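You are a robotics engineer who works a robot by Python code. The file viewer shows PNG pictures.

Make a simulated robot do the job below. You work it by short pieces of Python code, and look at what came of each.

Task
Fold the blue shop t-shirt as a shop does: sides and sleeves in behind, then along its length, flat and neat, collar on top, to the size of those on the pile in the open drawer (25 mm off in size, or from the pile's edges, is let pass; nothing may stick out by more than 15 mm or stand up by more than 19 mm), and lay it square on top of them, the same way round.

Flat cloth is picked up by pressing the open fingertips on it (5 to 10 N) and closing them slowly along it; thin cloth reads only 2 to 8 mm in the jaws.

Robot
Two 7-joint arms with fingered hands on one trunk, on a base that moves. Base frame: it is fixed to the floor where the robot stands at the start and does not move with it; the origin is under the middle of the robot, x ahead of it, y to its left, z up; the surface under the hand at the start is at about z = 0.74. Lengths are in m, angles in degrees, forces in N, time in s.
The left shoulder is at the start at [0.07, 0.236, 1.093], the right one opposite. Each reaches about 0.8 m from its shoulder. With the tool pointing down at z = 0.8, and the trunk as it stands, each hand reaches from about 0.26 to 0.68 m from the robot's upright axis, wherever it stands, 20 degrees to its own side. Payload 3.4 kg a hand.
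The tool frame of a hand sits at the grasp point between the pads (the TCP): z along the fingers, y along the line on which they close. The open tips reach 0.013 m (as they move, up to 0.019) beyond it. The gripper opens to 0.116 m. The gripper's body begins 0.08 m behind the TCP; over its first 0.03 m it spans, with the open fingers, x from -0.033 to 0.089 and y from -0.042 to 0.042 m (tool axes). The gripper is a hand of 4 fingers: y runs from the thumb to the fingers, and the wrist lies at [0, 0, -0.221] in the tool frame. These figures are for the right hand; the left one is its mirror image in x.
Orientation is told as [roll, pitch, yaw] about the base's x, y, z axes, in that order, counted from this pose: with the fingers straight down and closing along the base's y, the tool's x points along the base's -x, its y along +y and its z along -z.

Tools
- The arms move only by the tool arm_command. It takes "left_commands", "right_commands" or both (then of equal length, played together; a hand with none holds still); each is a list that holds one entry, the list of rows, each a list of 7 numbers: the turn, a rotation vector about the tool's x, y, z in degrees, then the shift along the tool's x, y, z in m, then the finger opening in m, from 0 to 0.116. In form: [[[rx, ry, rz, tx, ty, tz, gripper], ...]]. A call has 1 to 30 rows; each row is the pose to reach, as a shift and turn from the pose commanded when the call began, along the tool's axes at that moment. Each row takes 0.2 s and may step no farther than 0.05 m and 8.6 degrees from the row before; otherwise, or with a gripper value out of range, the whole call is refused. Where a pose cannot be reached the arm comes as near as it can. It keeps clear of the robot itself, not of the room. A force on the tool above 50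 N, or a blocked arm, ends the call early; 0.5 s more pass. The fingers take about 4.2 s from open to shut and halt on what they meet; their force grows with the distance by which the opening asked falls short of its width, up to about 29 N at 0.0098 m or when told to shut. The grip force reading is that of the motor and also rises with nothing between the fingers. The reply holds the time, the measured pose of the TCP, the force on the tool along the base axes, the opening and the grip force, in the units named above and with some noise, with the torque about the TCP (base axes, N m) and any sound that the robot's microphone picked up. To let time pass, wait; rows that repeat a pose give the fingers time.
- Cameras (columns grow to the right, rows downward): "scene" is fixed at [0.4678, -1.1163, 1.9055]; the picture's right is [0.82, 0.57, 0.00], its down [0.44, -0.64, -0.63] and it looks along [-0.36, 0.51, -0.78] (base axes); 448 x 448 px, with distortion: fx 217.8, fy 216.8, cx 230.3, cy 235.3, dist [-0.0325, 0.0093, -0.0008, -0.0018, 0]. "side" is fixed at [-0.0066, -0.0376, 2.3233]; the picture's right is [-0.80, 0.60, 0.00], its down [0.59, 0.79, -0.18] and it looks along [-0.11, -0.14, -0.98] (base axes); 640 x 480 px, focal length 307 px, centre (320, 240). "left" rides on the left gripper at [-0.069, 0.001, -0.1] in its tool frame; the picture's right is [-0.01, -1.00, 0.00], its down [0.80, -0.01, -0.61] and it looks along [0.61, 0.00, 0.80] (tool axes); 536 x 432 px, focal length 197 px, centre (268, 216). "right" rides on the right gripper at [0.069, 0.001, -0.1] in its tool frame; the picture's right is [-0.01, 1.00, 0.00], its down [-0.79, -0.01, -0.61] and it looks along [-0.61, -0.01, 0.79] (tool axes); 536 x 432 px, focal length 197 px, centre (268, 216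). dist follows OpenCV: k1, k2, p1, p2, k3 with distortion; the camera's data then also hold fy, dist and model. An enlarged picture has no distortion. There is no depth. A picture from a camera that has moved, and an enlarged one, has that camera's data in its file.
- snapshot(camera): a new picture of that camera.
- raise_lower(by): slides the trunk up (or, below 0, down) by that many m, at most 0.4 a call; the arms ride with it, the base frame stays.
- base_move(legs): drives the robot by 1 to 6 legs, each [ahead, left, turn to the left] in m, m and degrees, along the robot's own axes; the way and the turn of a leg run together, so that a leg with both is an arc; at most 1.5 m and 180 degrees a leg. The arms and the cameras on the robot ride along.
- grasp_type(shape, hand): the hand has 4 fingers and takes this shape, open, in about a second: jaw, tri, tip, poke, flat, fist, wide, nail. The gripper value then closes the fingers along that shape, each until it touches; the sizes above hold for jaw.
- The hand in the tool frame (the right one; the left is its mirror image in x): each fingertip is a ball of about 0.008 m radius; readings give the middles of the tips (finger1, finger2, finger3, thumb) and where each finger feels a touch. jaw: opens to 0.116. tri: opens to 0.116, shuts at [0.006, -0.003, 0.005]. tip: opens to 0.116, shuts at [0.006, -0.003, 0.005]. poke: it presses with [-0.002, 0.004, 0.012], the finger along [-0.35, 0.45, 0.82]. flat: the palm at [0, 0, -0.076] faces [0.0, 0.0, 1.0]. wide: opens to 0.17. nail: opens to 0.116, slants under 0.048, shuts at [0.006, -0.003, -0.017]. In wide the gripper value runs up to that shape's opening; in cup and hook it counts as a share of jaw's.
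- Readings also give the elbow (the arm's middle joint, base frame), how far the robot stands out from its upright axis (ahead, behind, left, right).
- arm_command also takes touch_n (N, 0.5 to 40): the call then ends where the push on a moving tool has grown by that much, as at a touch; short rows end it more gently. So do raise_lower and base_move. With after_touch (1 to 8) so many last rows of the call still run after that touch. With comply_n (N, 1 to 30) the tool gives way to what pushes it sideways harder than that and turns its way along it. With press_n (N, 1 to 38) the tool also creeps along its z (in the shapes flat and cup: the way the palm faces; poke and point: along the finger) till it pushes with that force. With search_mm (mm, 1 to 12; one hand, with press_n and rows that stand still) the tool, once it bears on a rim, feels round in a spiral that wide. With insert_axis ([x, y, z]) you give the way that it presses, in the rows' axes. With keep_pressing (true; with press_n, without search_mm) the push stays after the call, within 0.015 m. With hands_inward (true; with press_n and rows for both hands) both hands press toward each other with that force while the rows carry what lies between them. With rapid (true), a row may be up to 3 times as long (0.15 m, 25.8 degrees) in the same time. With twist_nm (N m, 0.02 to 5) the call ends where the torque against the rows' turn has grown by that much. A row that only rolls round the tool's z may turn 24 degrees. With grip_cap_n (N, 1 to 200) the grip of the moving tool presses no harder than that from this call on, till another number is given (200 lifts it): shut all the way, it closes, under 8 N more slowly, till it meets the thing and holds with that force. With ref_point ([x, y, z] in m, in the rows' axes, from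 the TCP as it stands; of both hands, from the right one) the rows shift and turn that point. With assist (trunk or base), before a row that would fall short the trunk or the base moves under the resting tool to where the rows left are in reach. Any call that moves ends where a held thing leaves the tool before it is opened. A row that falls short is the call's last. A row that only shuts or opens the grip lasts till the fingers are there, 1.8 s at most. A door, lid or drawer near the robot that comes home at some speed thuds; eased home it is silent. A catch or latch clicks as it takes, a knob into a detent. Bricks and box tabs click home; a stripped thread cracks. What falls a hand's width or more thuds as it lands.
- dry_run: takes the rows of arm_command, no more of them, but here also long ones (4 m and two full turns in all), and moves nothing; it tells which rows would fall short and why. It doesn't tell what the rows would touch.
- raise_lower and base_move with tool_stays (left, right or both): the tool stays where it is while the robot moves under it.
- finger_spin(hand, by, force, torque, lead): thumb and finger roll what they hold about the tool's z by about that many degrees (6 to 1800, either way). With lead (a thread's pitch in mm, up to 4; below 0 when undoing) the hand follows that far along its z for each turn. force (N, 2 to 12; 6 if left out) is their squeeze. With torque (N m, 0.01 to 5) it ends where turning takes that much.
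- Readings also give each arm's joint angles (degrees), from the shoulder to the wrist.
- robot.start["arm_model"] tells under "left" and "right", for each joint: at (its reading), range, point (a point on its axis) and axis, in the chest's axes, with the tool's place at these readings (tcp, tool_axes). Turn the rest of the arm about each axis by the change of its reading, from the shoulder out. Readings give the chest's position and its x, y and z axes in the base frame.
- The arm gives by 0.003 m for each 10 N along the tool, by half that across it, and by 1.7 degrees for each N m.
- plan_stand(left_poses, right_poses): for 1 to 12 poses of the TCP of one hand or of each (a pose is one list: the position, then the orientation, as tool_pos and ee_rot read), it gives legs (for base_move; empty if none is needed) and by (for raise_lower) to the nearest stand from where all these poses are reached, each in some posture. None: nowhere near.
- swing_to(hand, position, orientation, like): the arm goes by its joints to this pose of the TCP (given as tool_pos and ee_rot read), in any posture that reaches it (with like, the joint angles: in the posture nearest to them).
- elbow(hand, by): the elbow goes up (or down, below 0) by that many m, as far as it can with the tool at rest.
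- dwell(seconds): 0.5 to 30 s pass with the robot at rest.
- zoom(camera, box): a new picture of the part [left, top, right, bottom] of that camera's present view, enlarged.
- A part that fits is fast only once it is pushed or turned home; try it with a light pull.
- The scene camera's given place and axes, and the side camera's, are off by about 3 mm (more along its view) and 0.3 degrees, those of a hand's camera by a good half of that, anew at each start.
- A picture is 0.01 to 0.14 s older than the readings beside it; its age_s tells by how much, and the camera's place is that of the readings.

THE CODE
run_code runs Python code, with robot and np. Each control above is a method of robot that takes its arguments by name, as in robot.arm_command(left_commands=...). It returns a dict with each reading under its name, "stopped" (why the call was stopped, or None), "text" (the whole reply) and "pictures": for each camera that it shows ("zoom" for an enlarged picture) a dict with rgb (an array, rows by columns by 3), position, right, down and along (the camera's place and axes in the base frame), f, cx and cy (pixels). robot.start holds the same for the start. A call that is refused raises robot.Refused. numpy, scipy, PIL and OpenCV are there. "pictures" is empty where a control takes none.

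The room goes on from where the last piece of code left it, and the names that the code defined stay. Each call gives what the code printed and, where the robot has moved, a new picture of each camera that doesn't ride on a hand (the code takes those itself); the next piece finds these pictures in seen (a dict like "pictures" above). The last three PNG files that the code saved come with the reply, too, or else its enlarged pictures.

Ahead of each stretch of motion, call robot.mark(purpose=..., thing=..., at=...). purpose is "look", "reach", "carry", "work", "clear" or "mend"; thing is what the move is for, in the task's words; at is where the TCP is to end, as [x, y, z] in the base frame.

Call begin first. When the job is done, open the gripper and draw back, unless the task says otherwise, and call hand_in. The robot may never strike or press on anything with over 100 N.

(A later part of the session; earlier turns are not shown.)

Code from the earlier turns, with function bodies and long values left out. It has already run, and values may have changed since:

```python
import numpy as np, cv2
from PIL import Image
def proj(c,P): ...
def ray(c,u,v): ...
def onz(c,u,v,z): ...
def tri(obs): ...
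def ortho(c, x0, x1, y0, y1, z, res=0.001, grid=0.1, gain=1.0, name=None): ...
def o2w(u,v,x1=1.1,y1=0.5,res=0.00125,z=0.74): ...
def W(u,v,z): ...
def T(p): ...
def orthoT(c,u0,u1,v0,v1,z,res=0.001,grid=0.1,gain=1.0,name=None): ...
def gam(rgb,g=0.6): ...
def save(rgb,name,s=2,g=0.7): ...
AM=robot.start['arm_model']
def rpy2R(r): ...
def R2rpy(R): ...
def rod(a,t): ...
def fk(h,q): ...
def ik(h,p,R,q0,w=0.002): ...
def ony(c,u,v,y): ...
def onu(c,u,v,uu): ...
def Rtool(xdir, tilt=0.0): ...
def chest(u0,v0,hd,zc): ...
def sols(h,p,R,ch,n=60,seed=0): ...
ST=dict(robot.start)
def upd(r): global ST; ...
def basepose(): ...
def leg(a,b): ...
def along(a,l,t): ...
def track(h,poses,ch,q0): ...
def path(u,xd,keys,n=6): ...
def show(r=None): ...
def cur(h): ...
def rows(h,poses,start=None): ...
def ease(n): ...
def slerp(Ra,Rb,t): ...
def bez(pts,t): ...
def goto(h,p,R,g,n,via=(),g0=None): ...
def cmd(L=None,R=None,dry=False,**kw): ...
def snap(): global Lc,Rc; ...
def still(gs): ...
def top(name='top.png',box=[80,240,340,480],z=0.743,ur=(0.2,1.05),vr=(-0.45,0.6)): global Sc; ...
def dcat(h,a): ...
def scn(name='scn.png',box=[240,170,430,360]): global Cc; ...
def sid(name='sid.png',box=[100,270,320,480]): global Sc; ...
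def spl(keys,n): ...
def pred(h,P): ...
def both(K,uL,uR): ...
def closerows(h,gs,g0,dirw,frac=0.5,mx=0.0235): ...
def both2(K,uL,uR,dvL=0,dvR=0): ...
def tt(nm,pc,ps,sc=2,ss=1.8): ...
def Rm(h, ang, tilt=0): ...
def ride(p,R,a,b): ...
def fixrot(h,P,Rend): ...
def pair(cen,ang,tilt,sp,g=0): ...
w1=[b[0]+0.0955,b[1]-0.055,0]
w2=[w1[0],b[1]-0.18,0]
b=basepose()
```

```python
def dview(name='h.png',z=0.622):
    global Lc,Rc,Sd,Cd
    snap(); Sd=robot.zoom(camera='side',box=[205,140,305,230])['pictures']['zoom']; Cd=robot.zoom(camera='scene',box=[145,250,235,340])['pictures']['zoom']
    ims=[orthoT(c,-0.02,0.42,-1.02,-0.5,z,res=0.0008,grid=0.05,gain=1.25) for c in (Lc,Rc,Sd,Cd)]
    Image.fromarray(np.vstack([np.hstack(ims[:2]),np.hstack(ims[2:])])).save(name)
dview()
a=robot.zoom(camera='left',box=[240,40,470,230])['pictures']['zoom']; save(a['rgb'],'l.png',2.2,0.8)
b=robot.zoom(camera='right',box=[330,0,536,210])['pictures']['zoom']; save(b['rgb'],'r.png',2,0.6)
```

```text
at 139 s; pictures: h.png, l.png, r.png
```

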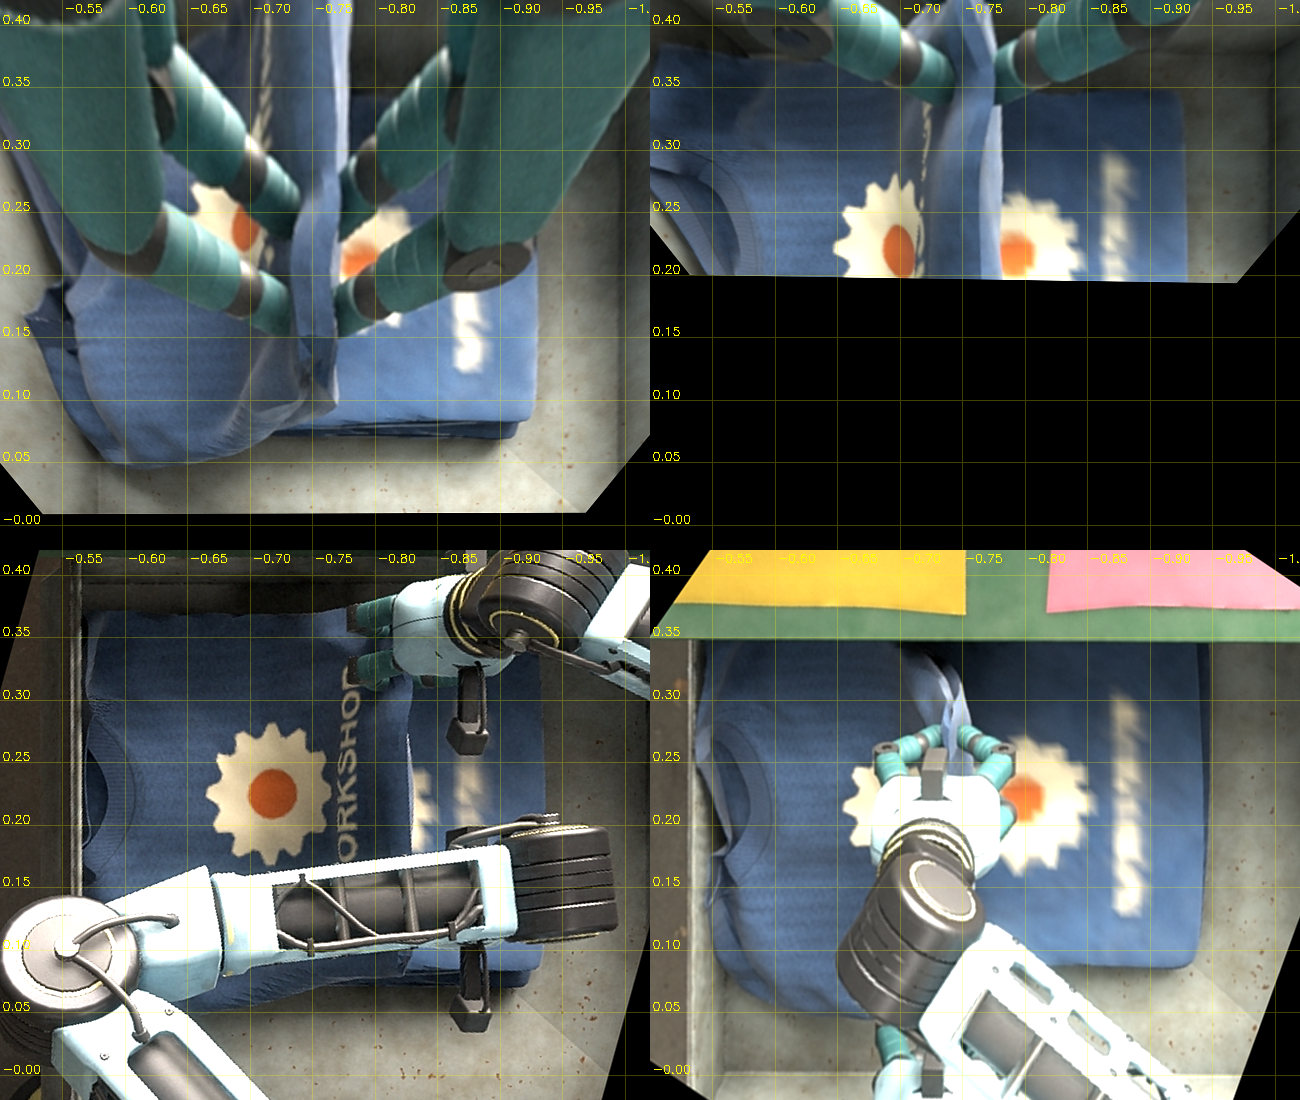

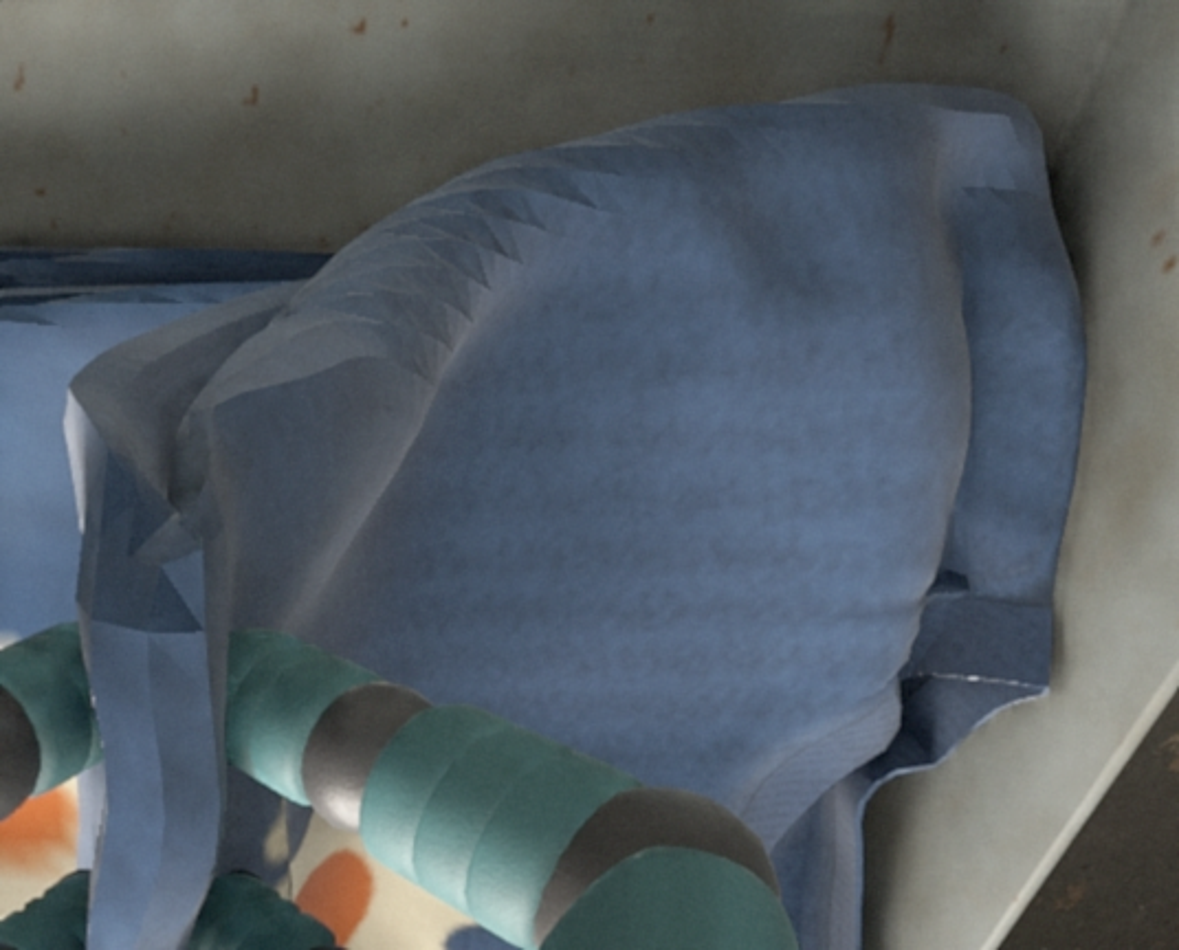

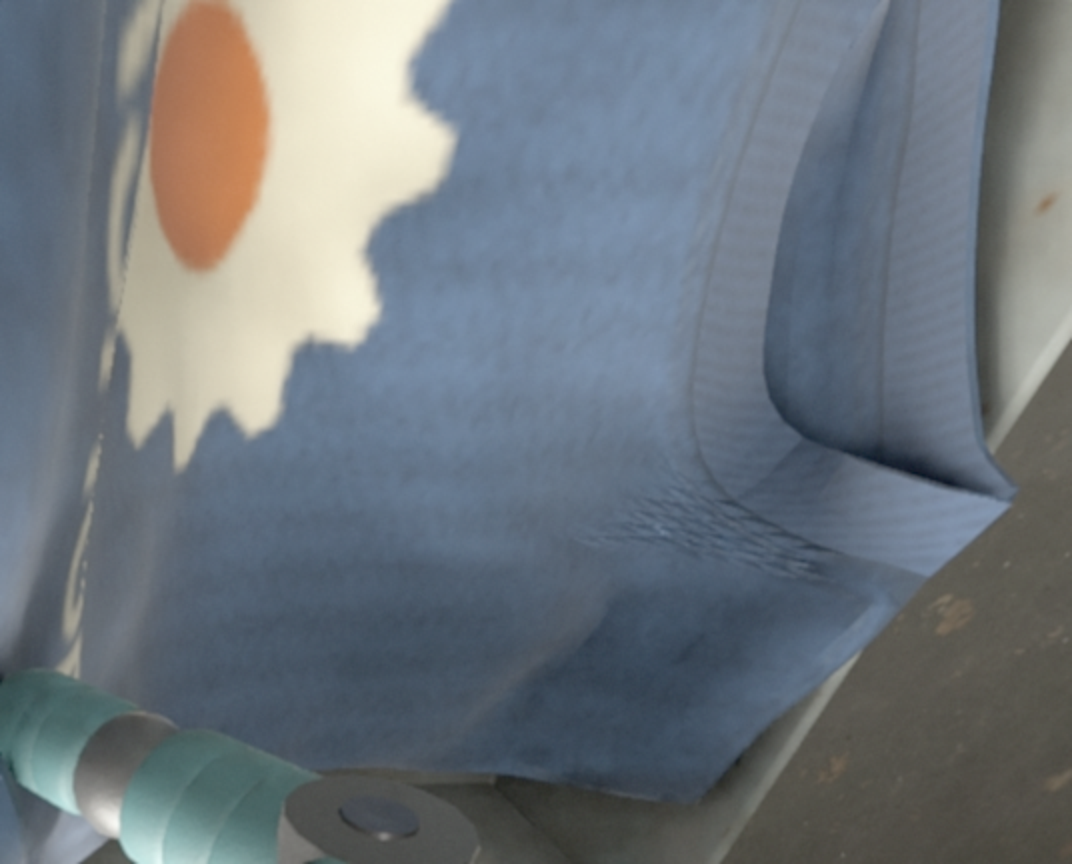

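```python
sp=np.linalg.norm(cur('left')[0]-cur('right')[0])
ky=[(-0.7513,0.755,0),(-0.81,0.722,8),(-0.87,0.682,16),(-0.921,0.646,22)]
PQ=[pair(W(0.2135,k[0],k[1]),180,k[2],sp) for k in spl(ky,20)]
Lp=[p[0] for p in PQ]; Rp=[p[1] for p in PQ]
d=cmd(Lp,Rp,dry=True)['text']; print(d); pred('left',Lp); pred('right',Rp)
if d.startswith('every row'):
    r=cmd(Lp,Rp); show(); dview(); save(np.hstack([Lc['rgb'],Rc['rgb']]),'lr.png',1.5,0.7)
```

```text
every row is in reach
left fingertips at the last pose, as now bent (base frame): [[-0.243, -0.9, 0.641], [-0.207, -0.914, 0.641], [-0.201, -0.898, 0.648], [-0.235, -0.884, 0.648]]
right fingertips at the last pose, as now bent (base frame): [[-0.061, -0.952, 0.647], [-0.026, -0.966, 0.648], [-0.032, -0.983, 0.64], [-0.067, -0.969, 0.64]]
left elbow u max 0.094 err 0.0 last q [  54.  -15.  -92.   67.   53. -106.   -5.] [ 0.071 -0.707  0.899]
right elbow u max 0.139 err 0.0 last q [  80.   28. -113.   75.  -72.   46.  127.] [ 0.112 -1.186  0.998]
t 144.4 stopped None base [-0.206 -0.847 -0.2  ] chest z 1.0514 out [0.57, 0.26, 0.3, 0.42]
left T [ 0.1197 -0.9215  0.6463] rot [-22.0, 0.1, 158.6] F [0.1 0.7 0.6] w 0.0149 gf 29.2 elb [ 0.084 -0.708  0.917] q [  59.  -15.  -98.   69.   61. -102.   -2.]
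right T [ 0.3075 -0.922   0.6462] rot [22.2, -0.1, -21.3] F [-0.   1.2  1.3] w 0.0149 gf 29.3 elb [ 0.112 -1.19   0.999] q [  81.   29. -113.   76.  -73.   46.  128.]
at 145 s; pictures: scene, side, h.png, lr.png
```

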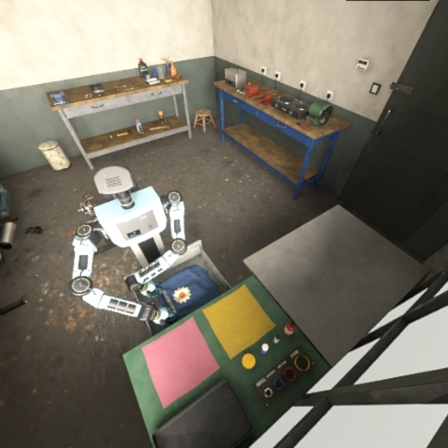

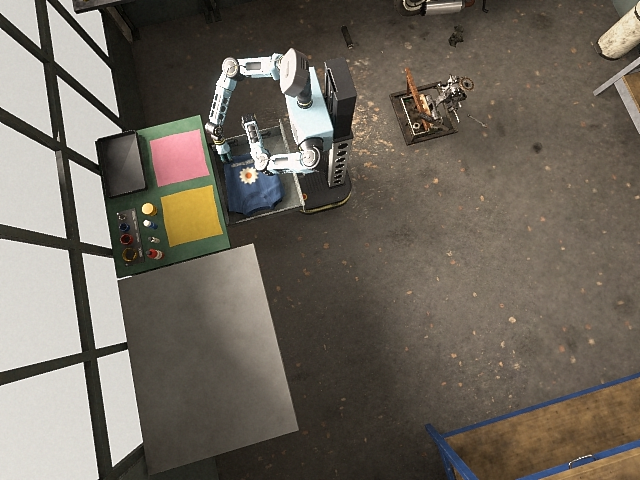

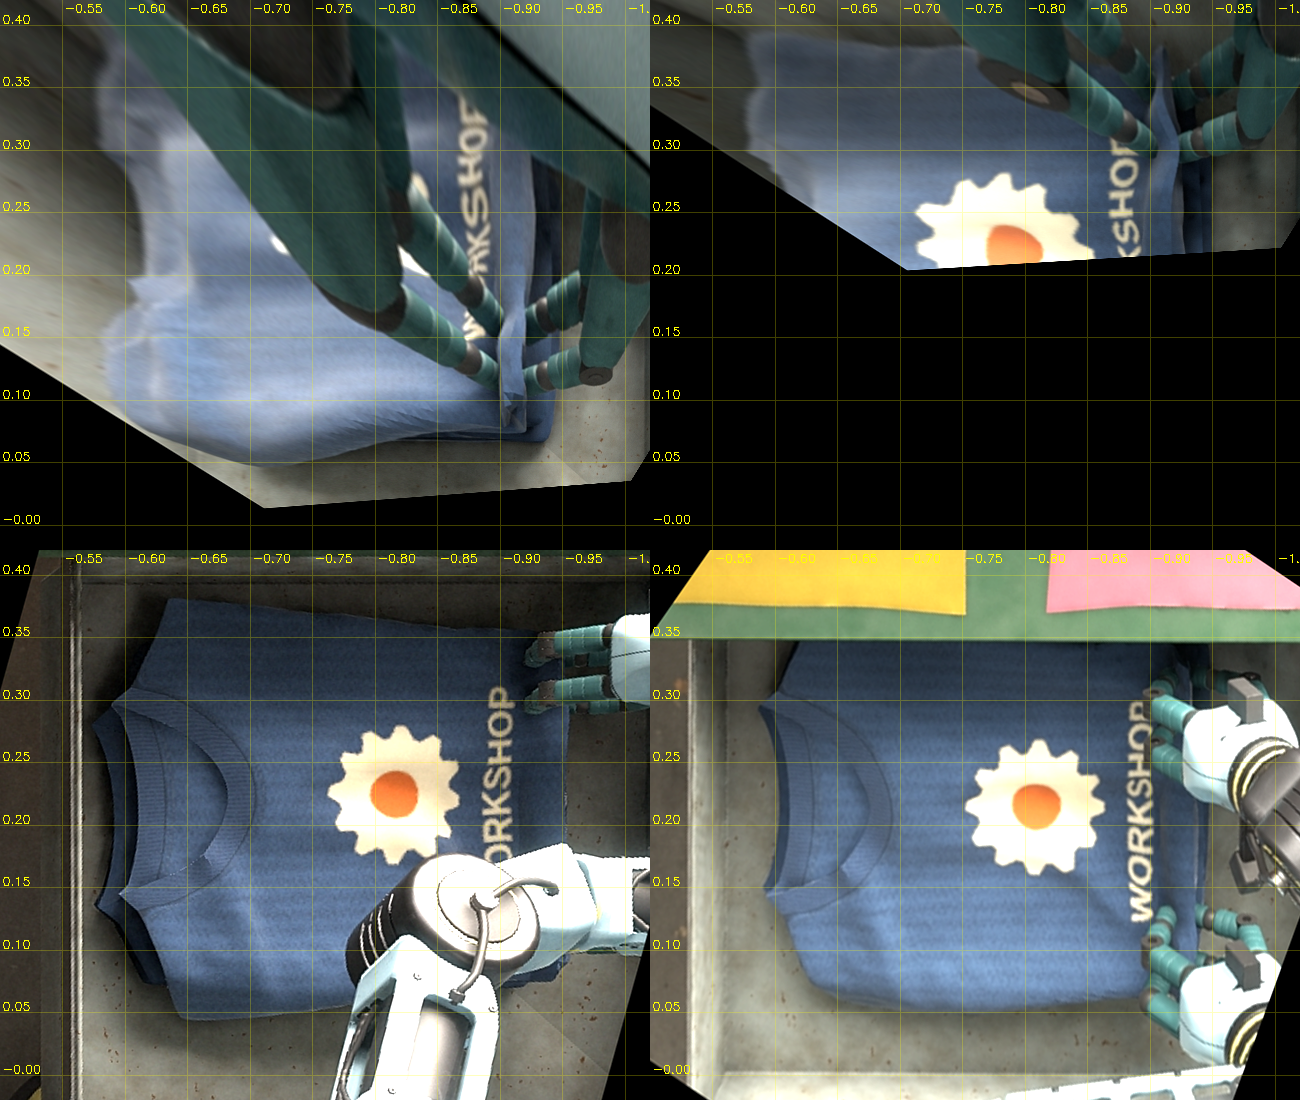

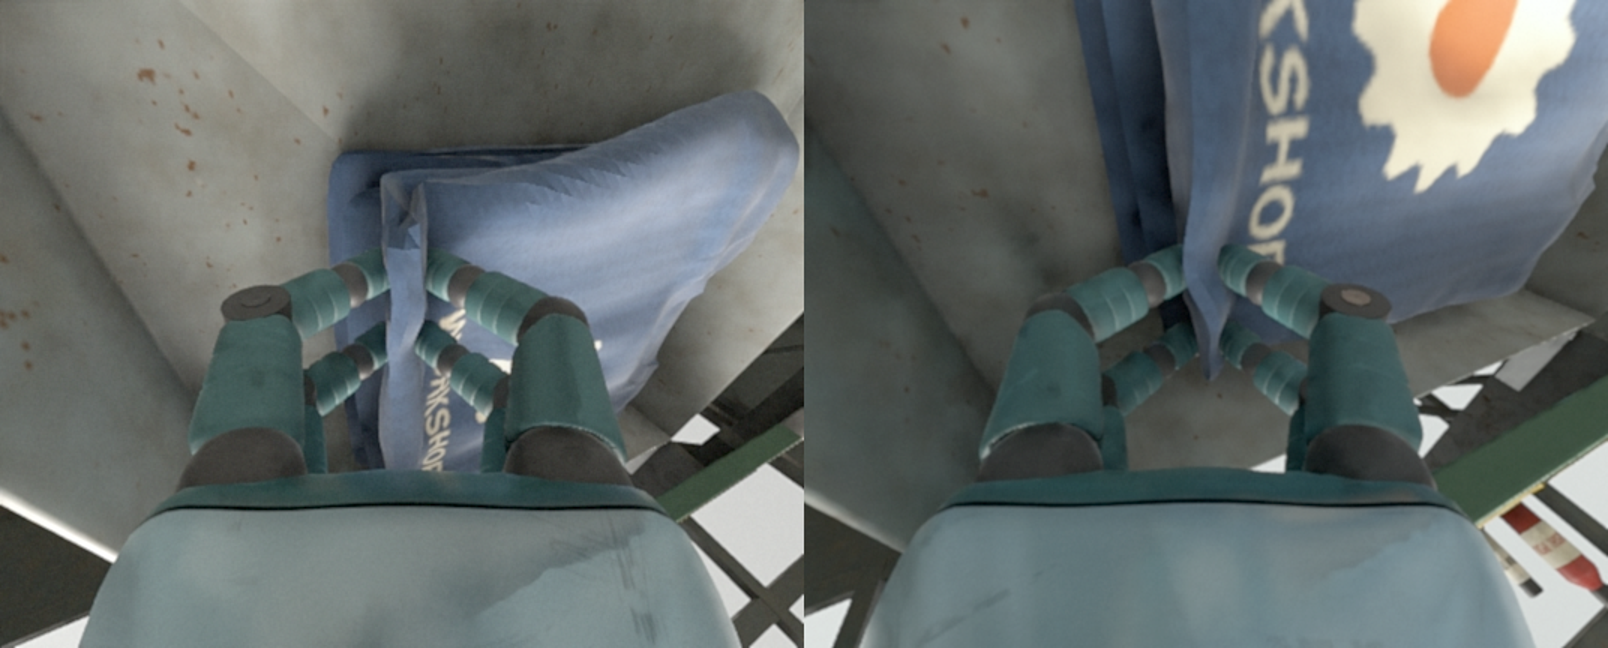

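```python
robot.mark(purpose='clear',thing='blue shop t-shirt',at=[float(x) for x in W(0.12,-0.905,0.70)])
K=[(-0.9215,0.646,22,0.022),(-0.922,0.646,22,0.028),(-0.9225,0.6465,21,0.034),(-0.923,0.647,20,0.040),(-0.924,0.648,19,0.046),(-0.925,0.65,17,0.052),(-0.926,0.654,14,0.056),(-0.927,0.662,11,0.056),(-0.927,0.675,8,0.056),(-0.922,0.69,4,0.056),(-0.912,0.70,0,0.056)]
PQ=[pair(W(0.2135,k[0],k[1]),180,k[2],sp,k[3]) for k in K]
r=cmd([p[0] for p in PQ],[p[1] for p in PQ]); show(); dview(z=0.63); save(np.hstack([Lc['rgb'],Rc['rgb']]),'lr.png',1.5,0.7)
```

```text
t 148.8 stopped None base [-0.206 -0.847 -0.2  ] chest z 1.0513 out [0.56, 0.26, 0.3, 0.36]
left T [ 0.1194 -0.91    0.6995] rot [-0.1, 0.0, 158.8] F [ 0.   0.  -0.3] w 0.0551 gf 0.1 elb [ 0.107 -0.605  0.922] q [ 62.   7. -89. 101.  62. -93.   3.]
right T [ 0.3082 -0.9094  0.6991] rot [-0.2, -0.1, -21.2] F [-0.3 -1.2  1. ] w 0.0554 gf 0.0 elb [ 0.136 -1.125  1.054] q [  93.   14. -120.   76.  -79.   63.  148.]
at 149 s; pictures: scene, side, h.png, lr.png
```

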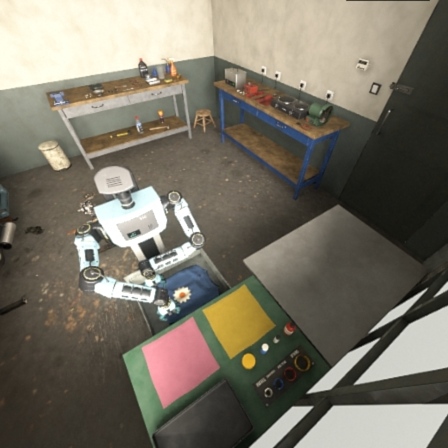

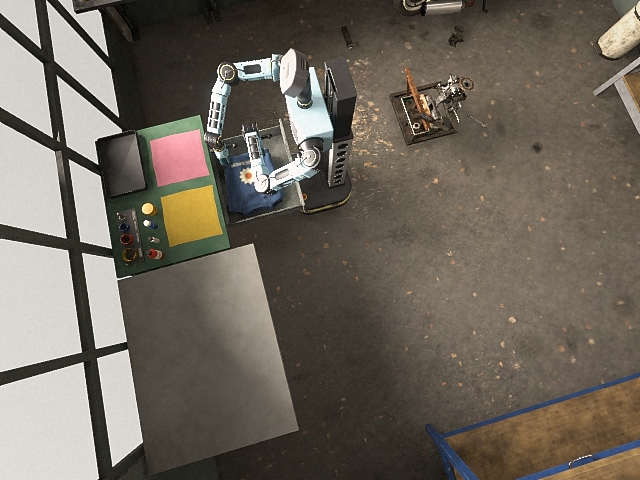

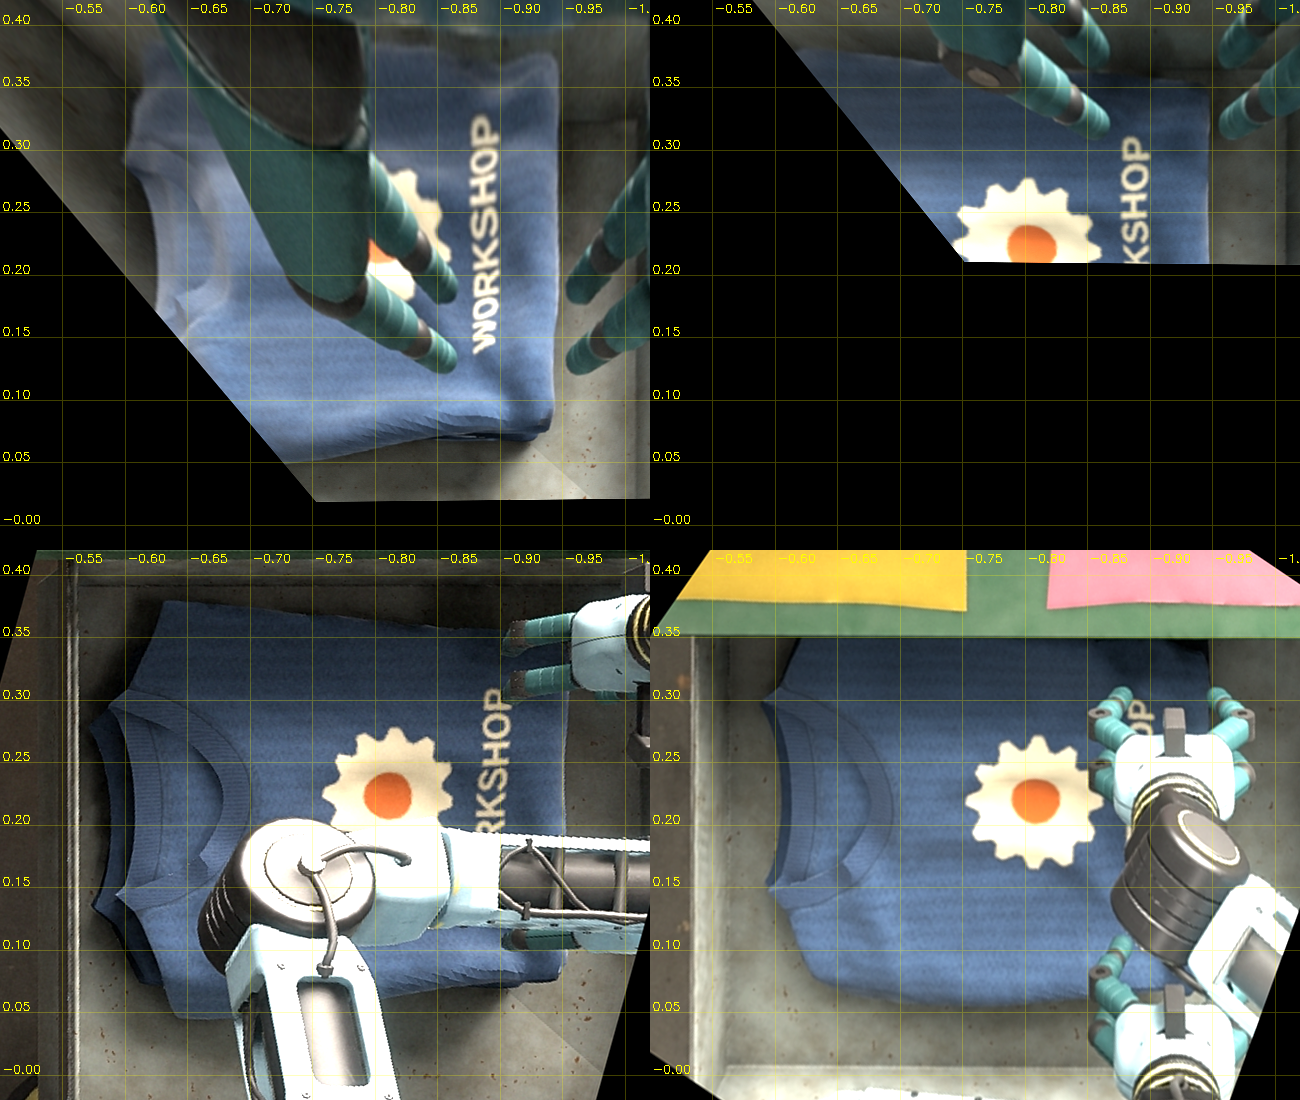

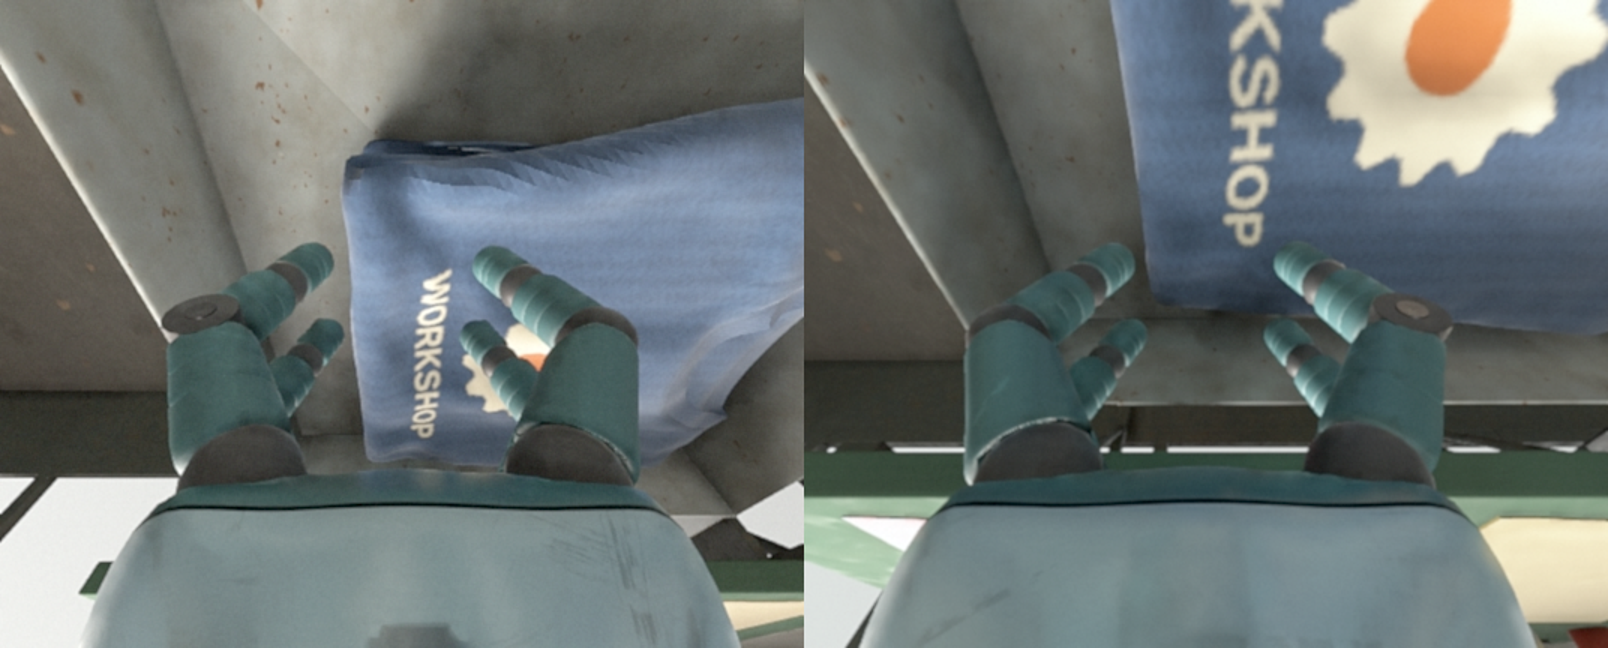

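```python
robot.mark(purpose='work',thing='blue shop t-shirt',at=[float(x) for x in W(0.113,-0.894,0.635)])
Lp=goto('left',W(0.113,-0.894,0.643),Rm('left',180),0.056,6,via=[W(0.113,-0.894,0.67)])
Rp=goto('right',W(0.314,-0.894,0.643),Rm('right',180),0.056,6,via=[W(0.314,-0.894,0.67)])
r=cmd(Lp,Rp); show()
r=upd(robot.arm_command(left_commands=still([0.056]*7),right_commands=still([0.056]*7),press_n=7)); show()
save(robot.zoom(camera='side',box=[220,180,290,228])['pictures']['zoom']['rgb'],'s.png',2,0.6)
save(robot.zoom(camera='scene',box=[180,258,230,308])['pictures']['zoom']['rgb'],'c.png',2.2,0.6)
```

```text
t 150.6 stopped None base [-0.206 -0.847 -0.2  ] chest z 1.0514 out [0.57, 0.26, 0.31, 0.33]
left T [ 0.113  -0.8943  0.6437] rot [-0.1, 0.1, 158.7] F [0.2 0.1 3.2] w 0.0554 gf 0.1 elb [ 0.095 -0.592  0.901] q [ 57.  10. -94.  99.  56. -86.   2.]
right T [ 0.3135 -0.8936  0.6439] rot [-0.2, -0.1, -21.2] F [-0.4 -0.7  2.8] w 0.0554 gf 0.1 elb [ 0.137 -1.094  1.014] q [  85.    8. -120.   65.  -80.   60.  145.]
t 152.8 stopped None base [-0.206 -0.847 -0.2  ] chest z 1.0514 out [0.57, 0.26, 0.31, 0.33]
left T [ 0.1131 -0.8944  0.6411] rot [-0.1, 0.1, 158.6] F [ 0.5 -0.5  6.7] w 0.0564 gf 0.0 elb [ 0.094 -0.592  0.9  ] q [ 57.   9. -94.  98.  56. -86.   1.]
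right T [ 0.3138 -0.8939  0.6411] rot [0.0, -0.1, -21.2] F [-0.3 -0.9  5.8] w 0.0558 gf 0.1 elb [ 0.137 -1.094  1.012] q [  85.    8. -120.   64.  -80.   60.  145.]
at 154 s; pictures: scene, side, s.png, c.png
```

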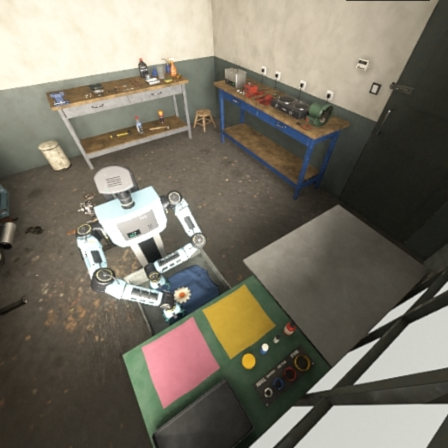

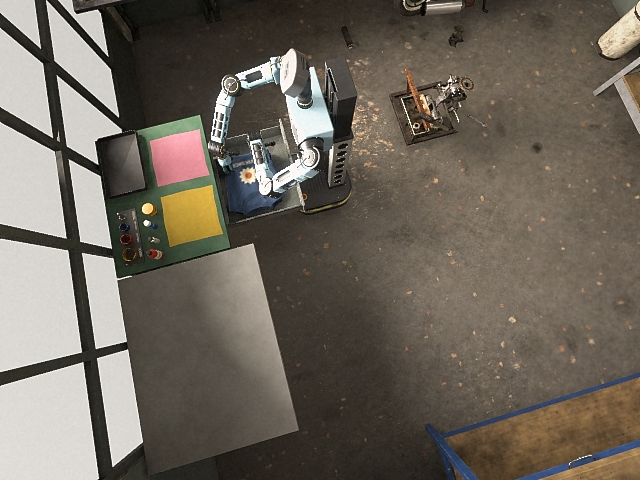

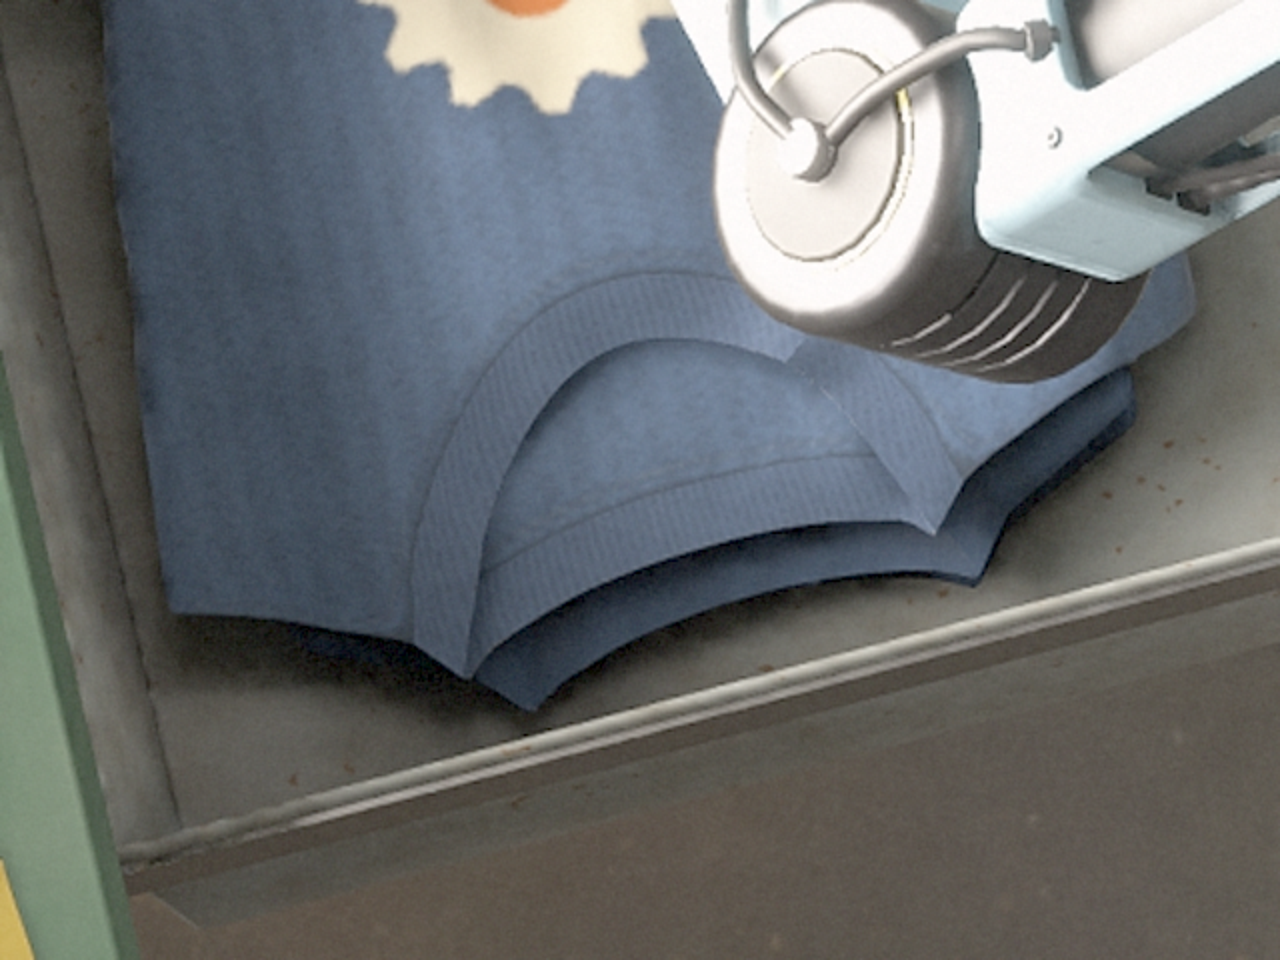

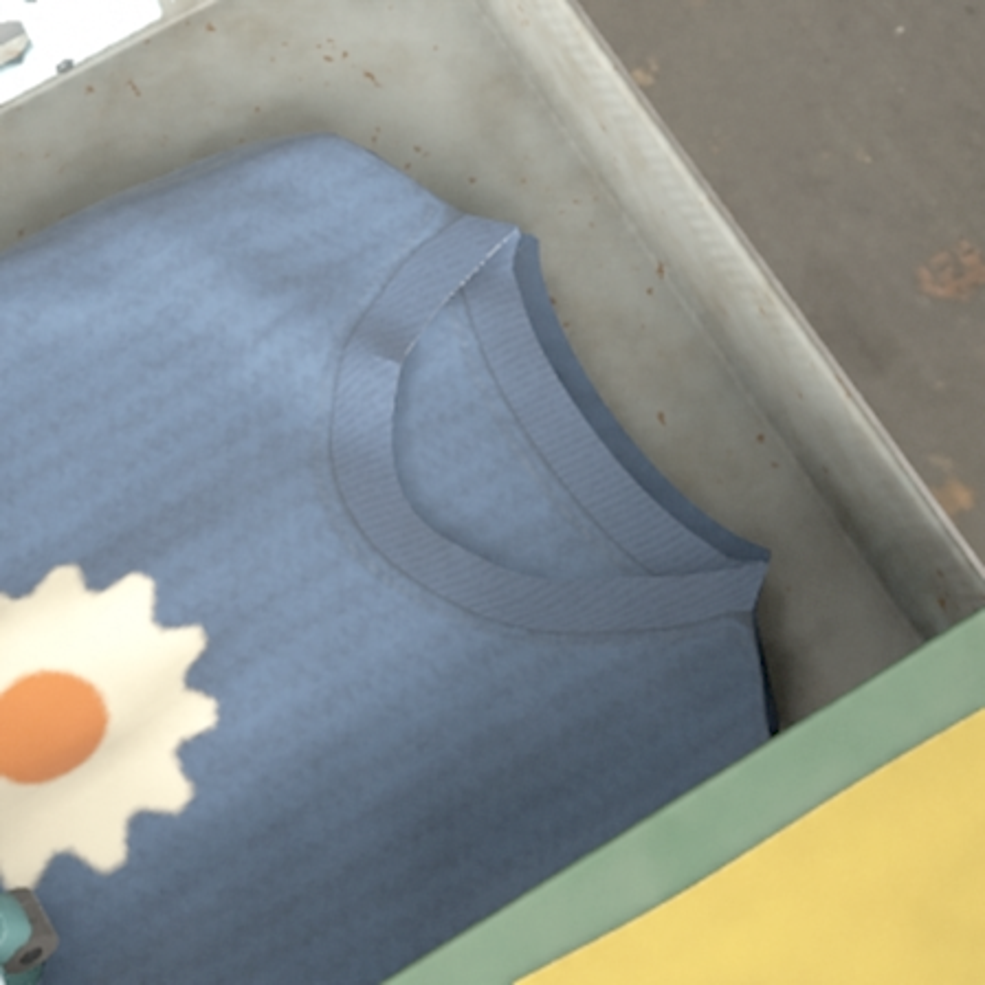

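```python
ky=[(-0.615,0.70,0),(-0.612,0.64,0),(-0.66,0.70,0),(-0.78,0.82,0),(-0.89,0.925,0),(-0.75,0.79,0),(-0.615,0.645,-10)]
PQ=[pair(W(0.22,k[0],k[1]),180,k[2],0.194) for k in spl(ky,24)]
rgL=np.array(AM['left']['range']); res=[]
for hd in (0,10,20):
  for u0 in (-0.21,-0.18,-0.15):
    for v0 in (-0.70,-0.75,-0.80,-0.85,-0.9):
      for zc in (1.05,):
        ch=chest(u0,v0,hd,zc); ms=[]
        for i,h in ((0,'left'),(1,'right')):
            o=track(h,[(p[i][0],p[i][1]) for p in PQ[::2]+[PQ[-1]]],ch,ST[h+'_joint angles'])
            Q=np.array([s[0] for s in o]); ms.append((max(s[1] for s in o),max(s[2] for s in o),Q[:,3].min(),Q[:,3].max(),Q[:,1].min(),np.abs(Q[:,6]).max()))
        xn=min((ch[1].T@(p[0][0]-ch[0]))[0] for p in PQ)
        if ms[0][0]<0.002 and ms[1][0]<0.002: print(hd,u0,v0,zc,'xnear',round(xn,3),'L',np.round(ms[0][1:]),'R',np.round(ms[1][1:]))
```

```text
0 -0.15 -0.7 1.05 xnear 0.273 L [  0.  79. 130. -23.  18.] R [  0.  34. 101. -23. 159.]
10 -0.18 -0.75 1.05 xnear 0.274 L [  0.  78. 120. -23.  18.] R [  1.  19. 102. -23. 162.]
10 -0.15 -0.75 1.05 xnear 0.245 L [  0.  84. 126. -23.  13.] R [  0.  37. 109. -19. 168.]
20 -0.18 -0.8 1.05 xnear 0.254 L [  0.  82. 115. -23.  33.] R [  0.  11. 109. -23. 169.]
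20 -0.15 -0.8 1.05 xnear 0.226 L [  0.  88. 122. -23.  30.] R [  0.  39. 116. -16. 172.]
at 154 s; pictures: none, as the robot has not moved
```

```python
def pair2(v,z,tilt=0,g=0,uL=0.317,uR=0.123): return (W(uL,v,z),Rtool(1,tilt),g),(W(uR,v,z),Rtool(-1,tilt),g)
chE=chest(0.07,-0.31,-90,1.051); chA=chest(*basepose(),1.051)
ky=[(-0.615,0.81,0),(-0.612,0.64,0),(-0.66,0.70,0),(-0.78,0.82,0),(-0.89,0.925,0),(-0.75,0.79,0),(-0.615,0.645,12)]
PQ=[pair2(*k) for k in spl(ky,30)]
l0,r0=pair2(-0.615,0.81)
pL,RL=ride(l0[0],l0[1],chA,chE); pR,RR=ride(r0[0],r0[1],chA,chE); print(T(pL),T(pR))
Lp=fixrot('left',goto('left',pL,RL,0.04,18,via=[W(0.113,-0.894,0.80),W(0.11,-0.70,0.81)],g0=0.056),RL)
Rp=fixrot('right',goto('right',pR,RR,0.04,18,via=[W(0.314,-0.894,0.80),W(0.30,-0.86,0.81)],g0=0.056),RR)
print(cmd(Lp,Rp,dry=True)['text'])
print('min hand distance',min(np.linalg.norm(a[0]-b[0]) for a,b in zip(Lp,Rp)))
for i,h,P in ((0,'left',Lp),(1,'right',Rp)):
    o0=track(h,[(p,R) for p,R,g in P],chA,ST[h+'_joint angles'])
    o=track(h,[(p[i][0],p[i][1]) for p in PQ],chE,o0[-1][0])
    for s in o[::4]+[o[-1]]: print(h,np.round(s[0]),round(s[1],4),round(s[2],1),np.round(s[3],2),np.round(s[4],2))
wp=[basepose(),[-0.21,-0.42,-35],[0.07,-0.31,-90]]
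for p,q in zip(wp[:-1],wp[1:]):
    l=leg(p,q); print(np.round(l,3),[np.round(along(p,l,t),2).tolist() for t in (0.25,0.5,0.75)])
```

```text
[ 0.0996 -0.6007  0.81  ] [ 0.0989 -0.7947  0.81  ]
every row is in reach
left fingertips at the last pose, as now bent (base frame): [[-0.099, -0.626, 0.802], [-0.085, -0.591, 0.802], [-0.152, -0.565, 0.802], [-0.166, -0.6, 0.803]]
right fingertips at the last pose, as now bent (base frame): [[-0.236, -0.781, 0.804], [-0.222, -0.746, 0.804], [-0.155, -0.772, 0.805], [-0.169, -0.807, 0.804]]
min hand distance 0.18606851781681055
left [ 49.  79. -62. 142.  76. -89.  62.] 0.0 0.0 [ 0.57 -0.45  1.01] [ 0.32 -0.61  1.  ]
left [ 37.  72. -73. 131.  56. -76.  61.] 0.0 0.0 [ 0.56 -0.45  0.97] [ 0.32 -0.61  0.88]
left [ 44.  69. -68. 127.  65. -83.  57.] 0.0 0.0 [ 0.55 -0.47  0.97] [ 0.32 -0.66  0.92]
left [  62.   55.  -61.  107.   77. -100.   47.] 0.0 0.0 [ 0.52 -0.54  0.98] [ 0.32 -0.77  1.03]
left [  85.   31.  -62.   63.   74. -111.   28.] 0.0 0.0 [ 0.43 -0.62  1.05] [ 0.32 -0.89  1.15]
left [  67.   52.  -61.  101.   78. -103.   45.] 0.0 0.0 [ 0.51 -0.56  0.99] [ 0.32 -0.79  1.05]
left [ 50.  67. -67. 125.  68. -85.  55.] 0.0 0.0 [ 0.55 -0.48  0.98] [ 0.32 -0.68  0.95]
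left [ 37.  75. -76. 135.  43. -69.  67.] 0.0 0.0 [ 0.56 -0.44  0.98] [ 0.32 -0.59  0.88]
left [ 34.  76. -78. 136.  37. -67.  70.] 0.0 0.0 [ 0.57 -0.43  0.98] [ 0.32 -0.57  0.86]
right [ 102.    5. -109.  110.  -84.   69.  102.] 0.0 0.0 [-0.16 -0.65  1.1 ] [ 0.12 -0.61  1.  ]
right [  90.   -1. -122.  101.  -97.   59.  105.] 0.0 0.0 [-0.13 -0.65  1.04] [ 0.12 -0.61  0.88]
right [  93.    2. -117.   98.  -90.   63.   95.] 0.0 0.0 [-0.15 -0.65  1.06] [ 0.12 -0.66  0.92]
right [ 100.    3. -106.   78.  -77.   77.   72.] 0.0 0.0 [-0.15 -0.65  1.09] [ 0.12 -0.77  1.03]
right [101. -23. -95.  11. -79.  95.  35.] 0.0027 3.4 [-0.03 -0.61  1.1 ] [ 0.12 -0.88  1.15]
right [ 92.   3. -94.  72. -86.  87.  69.] 0.0 0.0 [-0.15 -0.65  1.06] [ 0.12 -0.79  1.05]
right [  85.    7. -103.   96.  -99.   77.   91.] 0.0 0.0 [-0.17 -0.65  1.02] [ 0.12 -0.68  0.95]
right [  79.    3. -114.  105. -118.   73.  111.] 0.0 0.0 [-0.15 -0.64  0.99] [ 0.12 -0.59  0.88]
right [  77.    2. -116.  106. -122.   73.  114.] 0.0 0.0 [-0.15 -0.64  0.98] [ 0.12 -0.57  0.86]
[ -0.135   0.412 -34.8  ] [[-0.23, -0.74, -8.9], [-0.24, -0.63, -17.6], [-0.23, -0.53, -26.3]]
[  0.033   0.311 -55.   ] [[-0.15, -0.37, -48.75], [-0.08, -0.33, -62.5], [-0.01, -0.31, -76.25]]
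at 154 s; pictures: scene, side
```

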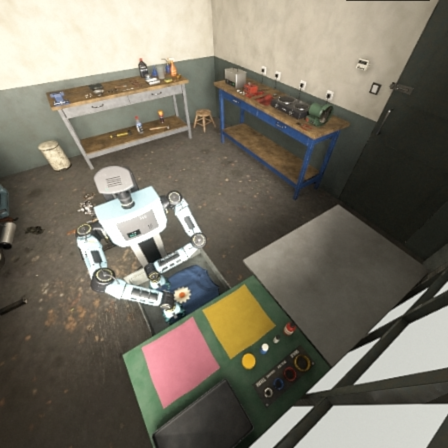

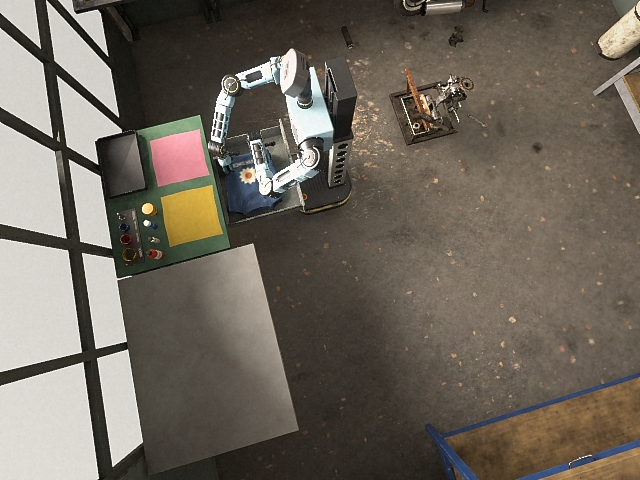

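```python
robot.mark(purpose='mend',thing='blue shop t-shirt',at=[float(x) for x in W(0.317,-0.62,0.80)])
standE=[0.065,-0.318,-82]; chE=chest(*standE,1.051)
l0,r0=pair2(-0.62,0.80)
pL,RL=ride(l0[0],l0[1],chA,chE); pR,RR=ride(r0[0],r0[1],chA,chE); print(T(pL),T(pR))
Lp=fixrot('left',goto('left',pL,RL,0.04,17,via=[W(0.113,-0.894,0.79),W(0.12,-0.72,0.80)],g0=0.056),RL)
Rp=fixrot('right',goto('right',pR,RR,0.04,17,via=[W(0.314,-0.894,0.79),W(0.30,-0.88,0.80)],g0=0.056),RR)
d=cmd(Lp,Rp,dry=True)['text']; print(d[:200],min(np.linalg.norm(a[0]-b[0]) for a,b in zip(Lp,Rp)))
assert d.startswith('every row')
r=cmd(Lp,Rp); show()
wp=[basepose(),[-0.21,-0.43,-35],[standE[0]-0.005,standE[1]+0.005,standE[2]]]
r=upd(robot.base_move(legs=[leg(p,q) for p,q in zip(wp[:-1],wp[1:])])); show()
dview(z=0.632); save(np.hstack([Lc['rgb'],Rc['rgb']]),'lr.png',1.5,0.7)
```

```text
[ 0.1286 -0.6403  0.8   ] [ 0.1009 -0.8323  0.8   ]
every row is in reach
left fingertips at the last pose, as now bent (base frame): [[-0.091, -0.677, 0.792], [-0.072, -0.644, 0.792], [-0.135, -0.609, 0.792], [-0.153, -0.642, 0.793]]
right fingertips  0.17662752202919926
t 158.4 stopped None base [-0.206 -0.847 -0.2  ] chest z 1.0512 out [0.4, 0.26, 0.54, 0.34]
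left T [ 0.1284 -0.6396  0.7977] rot [0.0, -0.2, -119.4] F [-0.1 -0.1  0. ] w 0.0396 gf 0.0 elb [-0.013 -0.37   0.992] q [ 59.  66. -65. 137.  79. -96.  60.]
right T [ 0.1015 -0.8316  0.799 ] rot [0.1, -0.1, 60.3] F [ 0.3 -0.5  0.4] w 0.0399 gf 0.1 elb [ 0.128 -1.12   1.12 ] q [ 106.   14. -108.  119.  -82.   70.  110.]
t 163.3 stopped None base [  0.06   -0.324 -83.1  ] chest z 1.0512 out [0.4, 0.26, 0.54, 0.34]
left T [ 0.3015 -0.6342  0.7976] rot [0.0, -0.1, 157.6] F [ 0.4  0.4 -0.1] w 0.0396 gf 0.1 elb [ 0.553 -0.463  0.991] q [ 59.  66. -65. 137.  79. -96.  60.]
right T [ 0.1078 -0.6311  0.799 ] rot [0.1, -0.1, -22.7] F [-0.1  0.2  0.8] w 0.0399 gf 0.2 elb [-0.175 -0.692  1.12 ] q [ 106.   14. -108.  119.  -82.   70.  110.]
at 163 s; pictures: scene, side, h.png, lr.png
```

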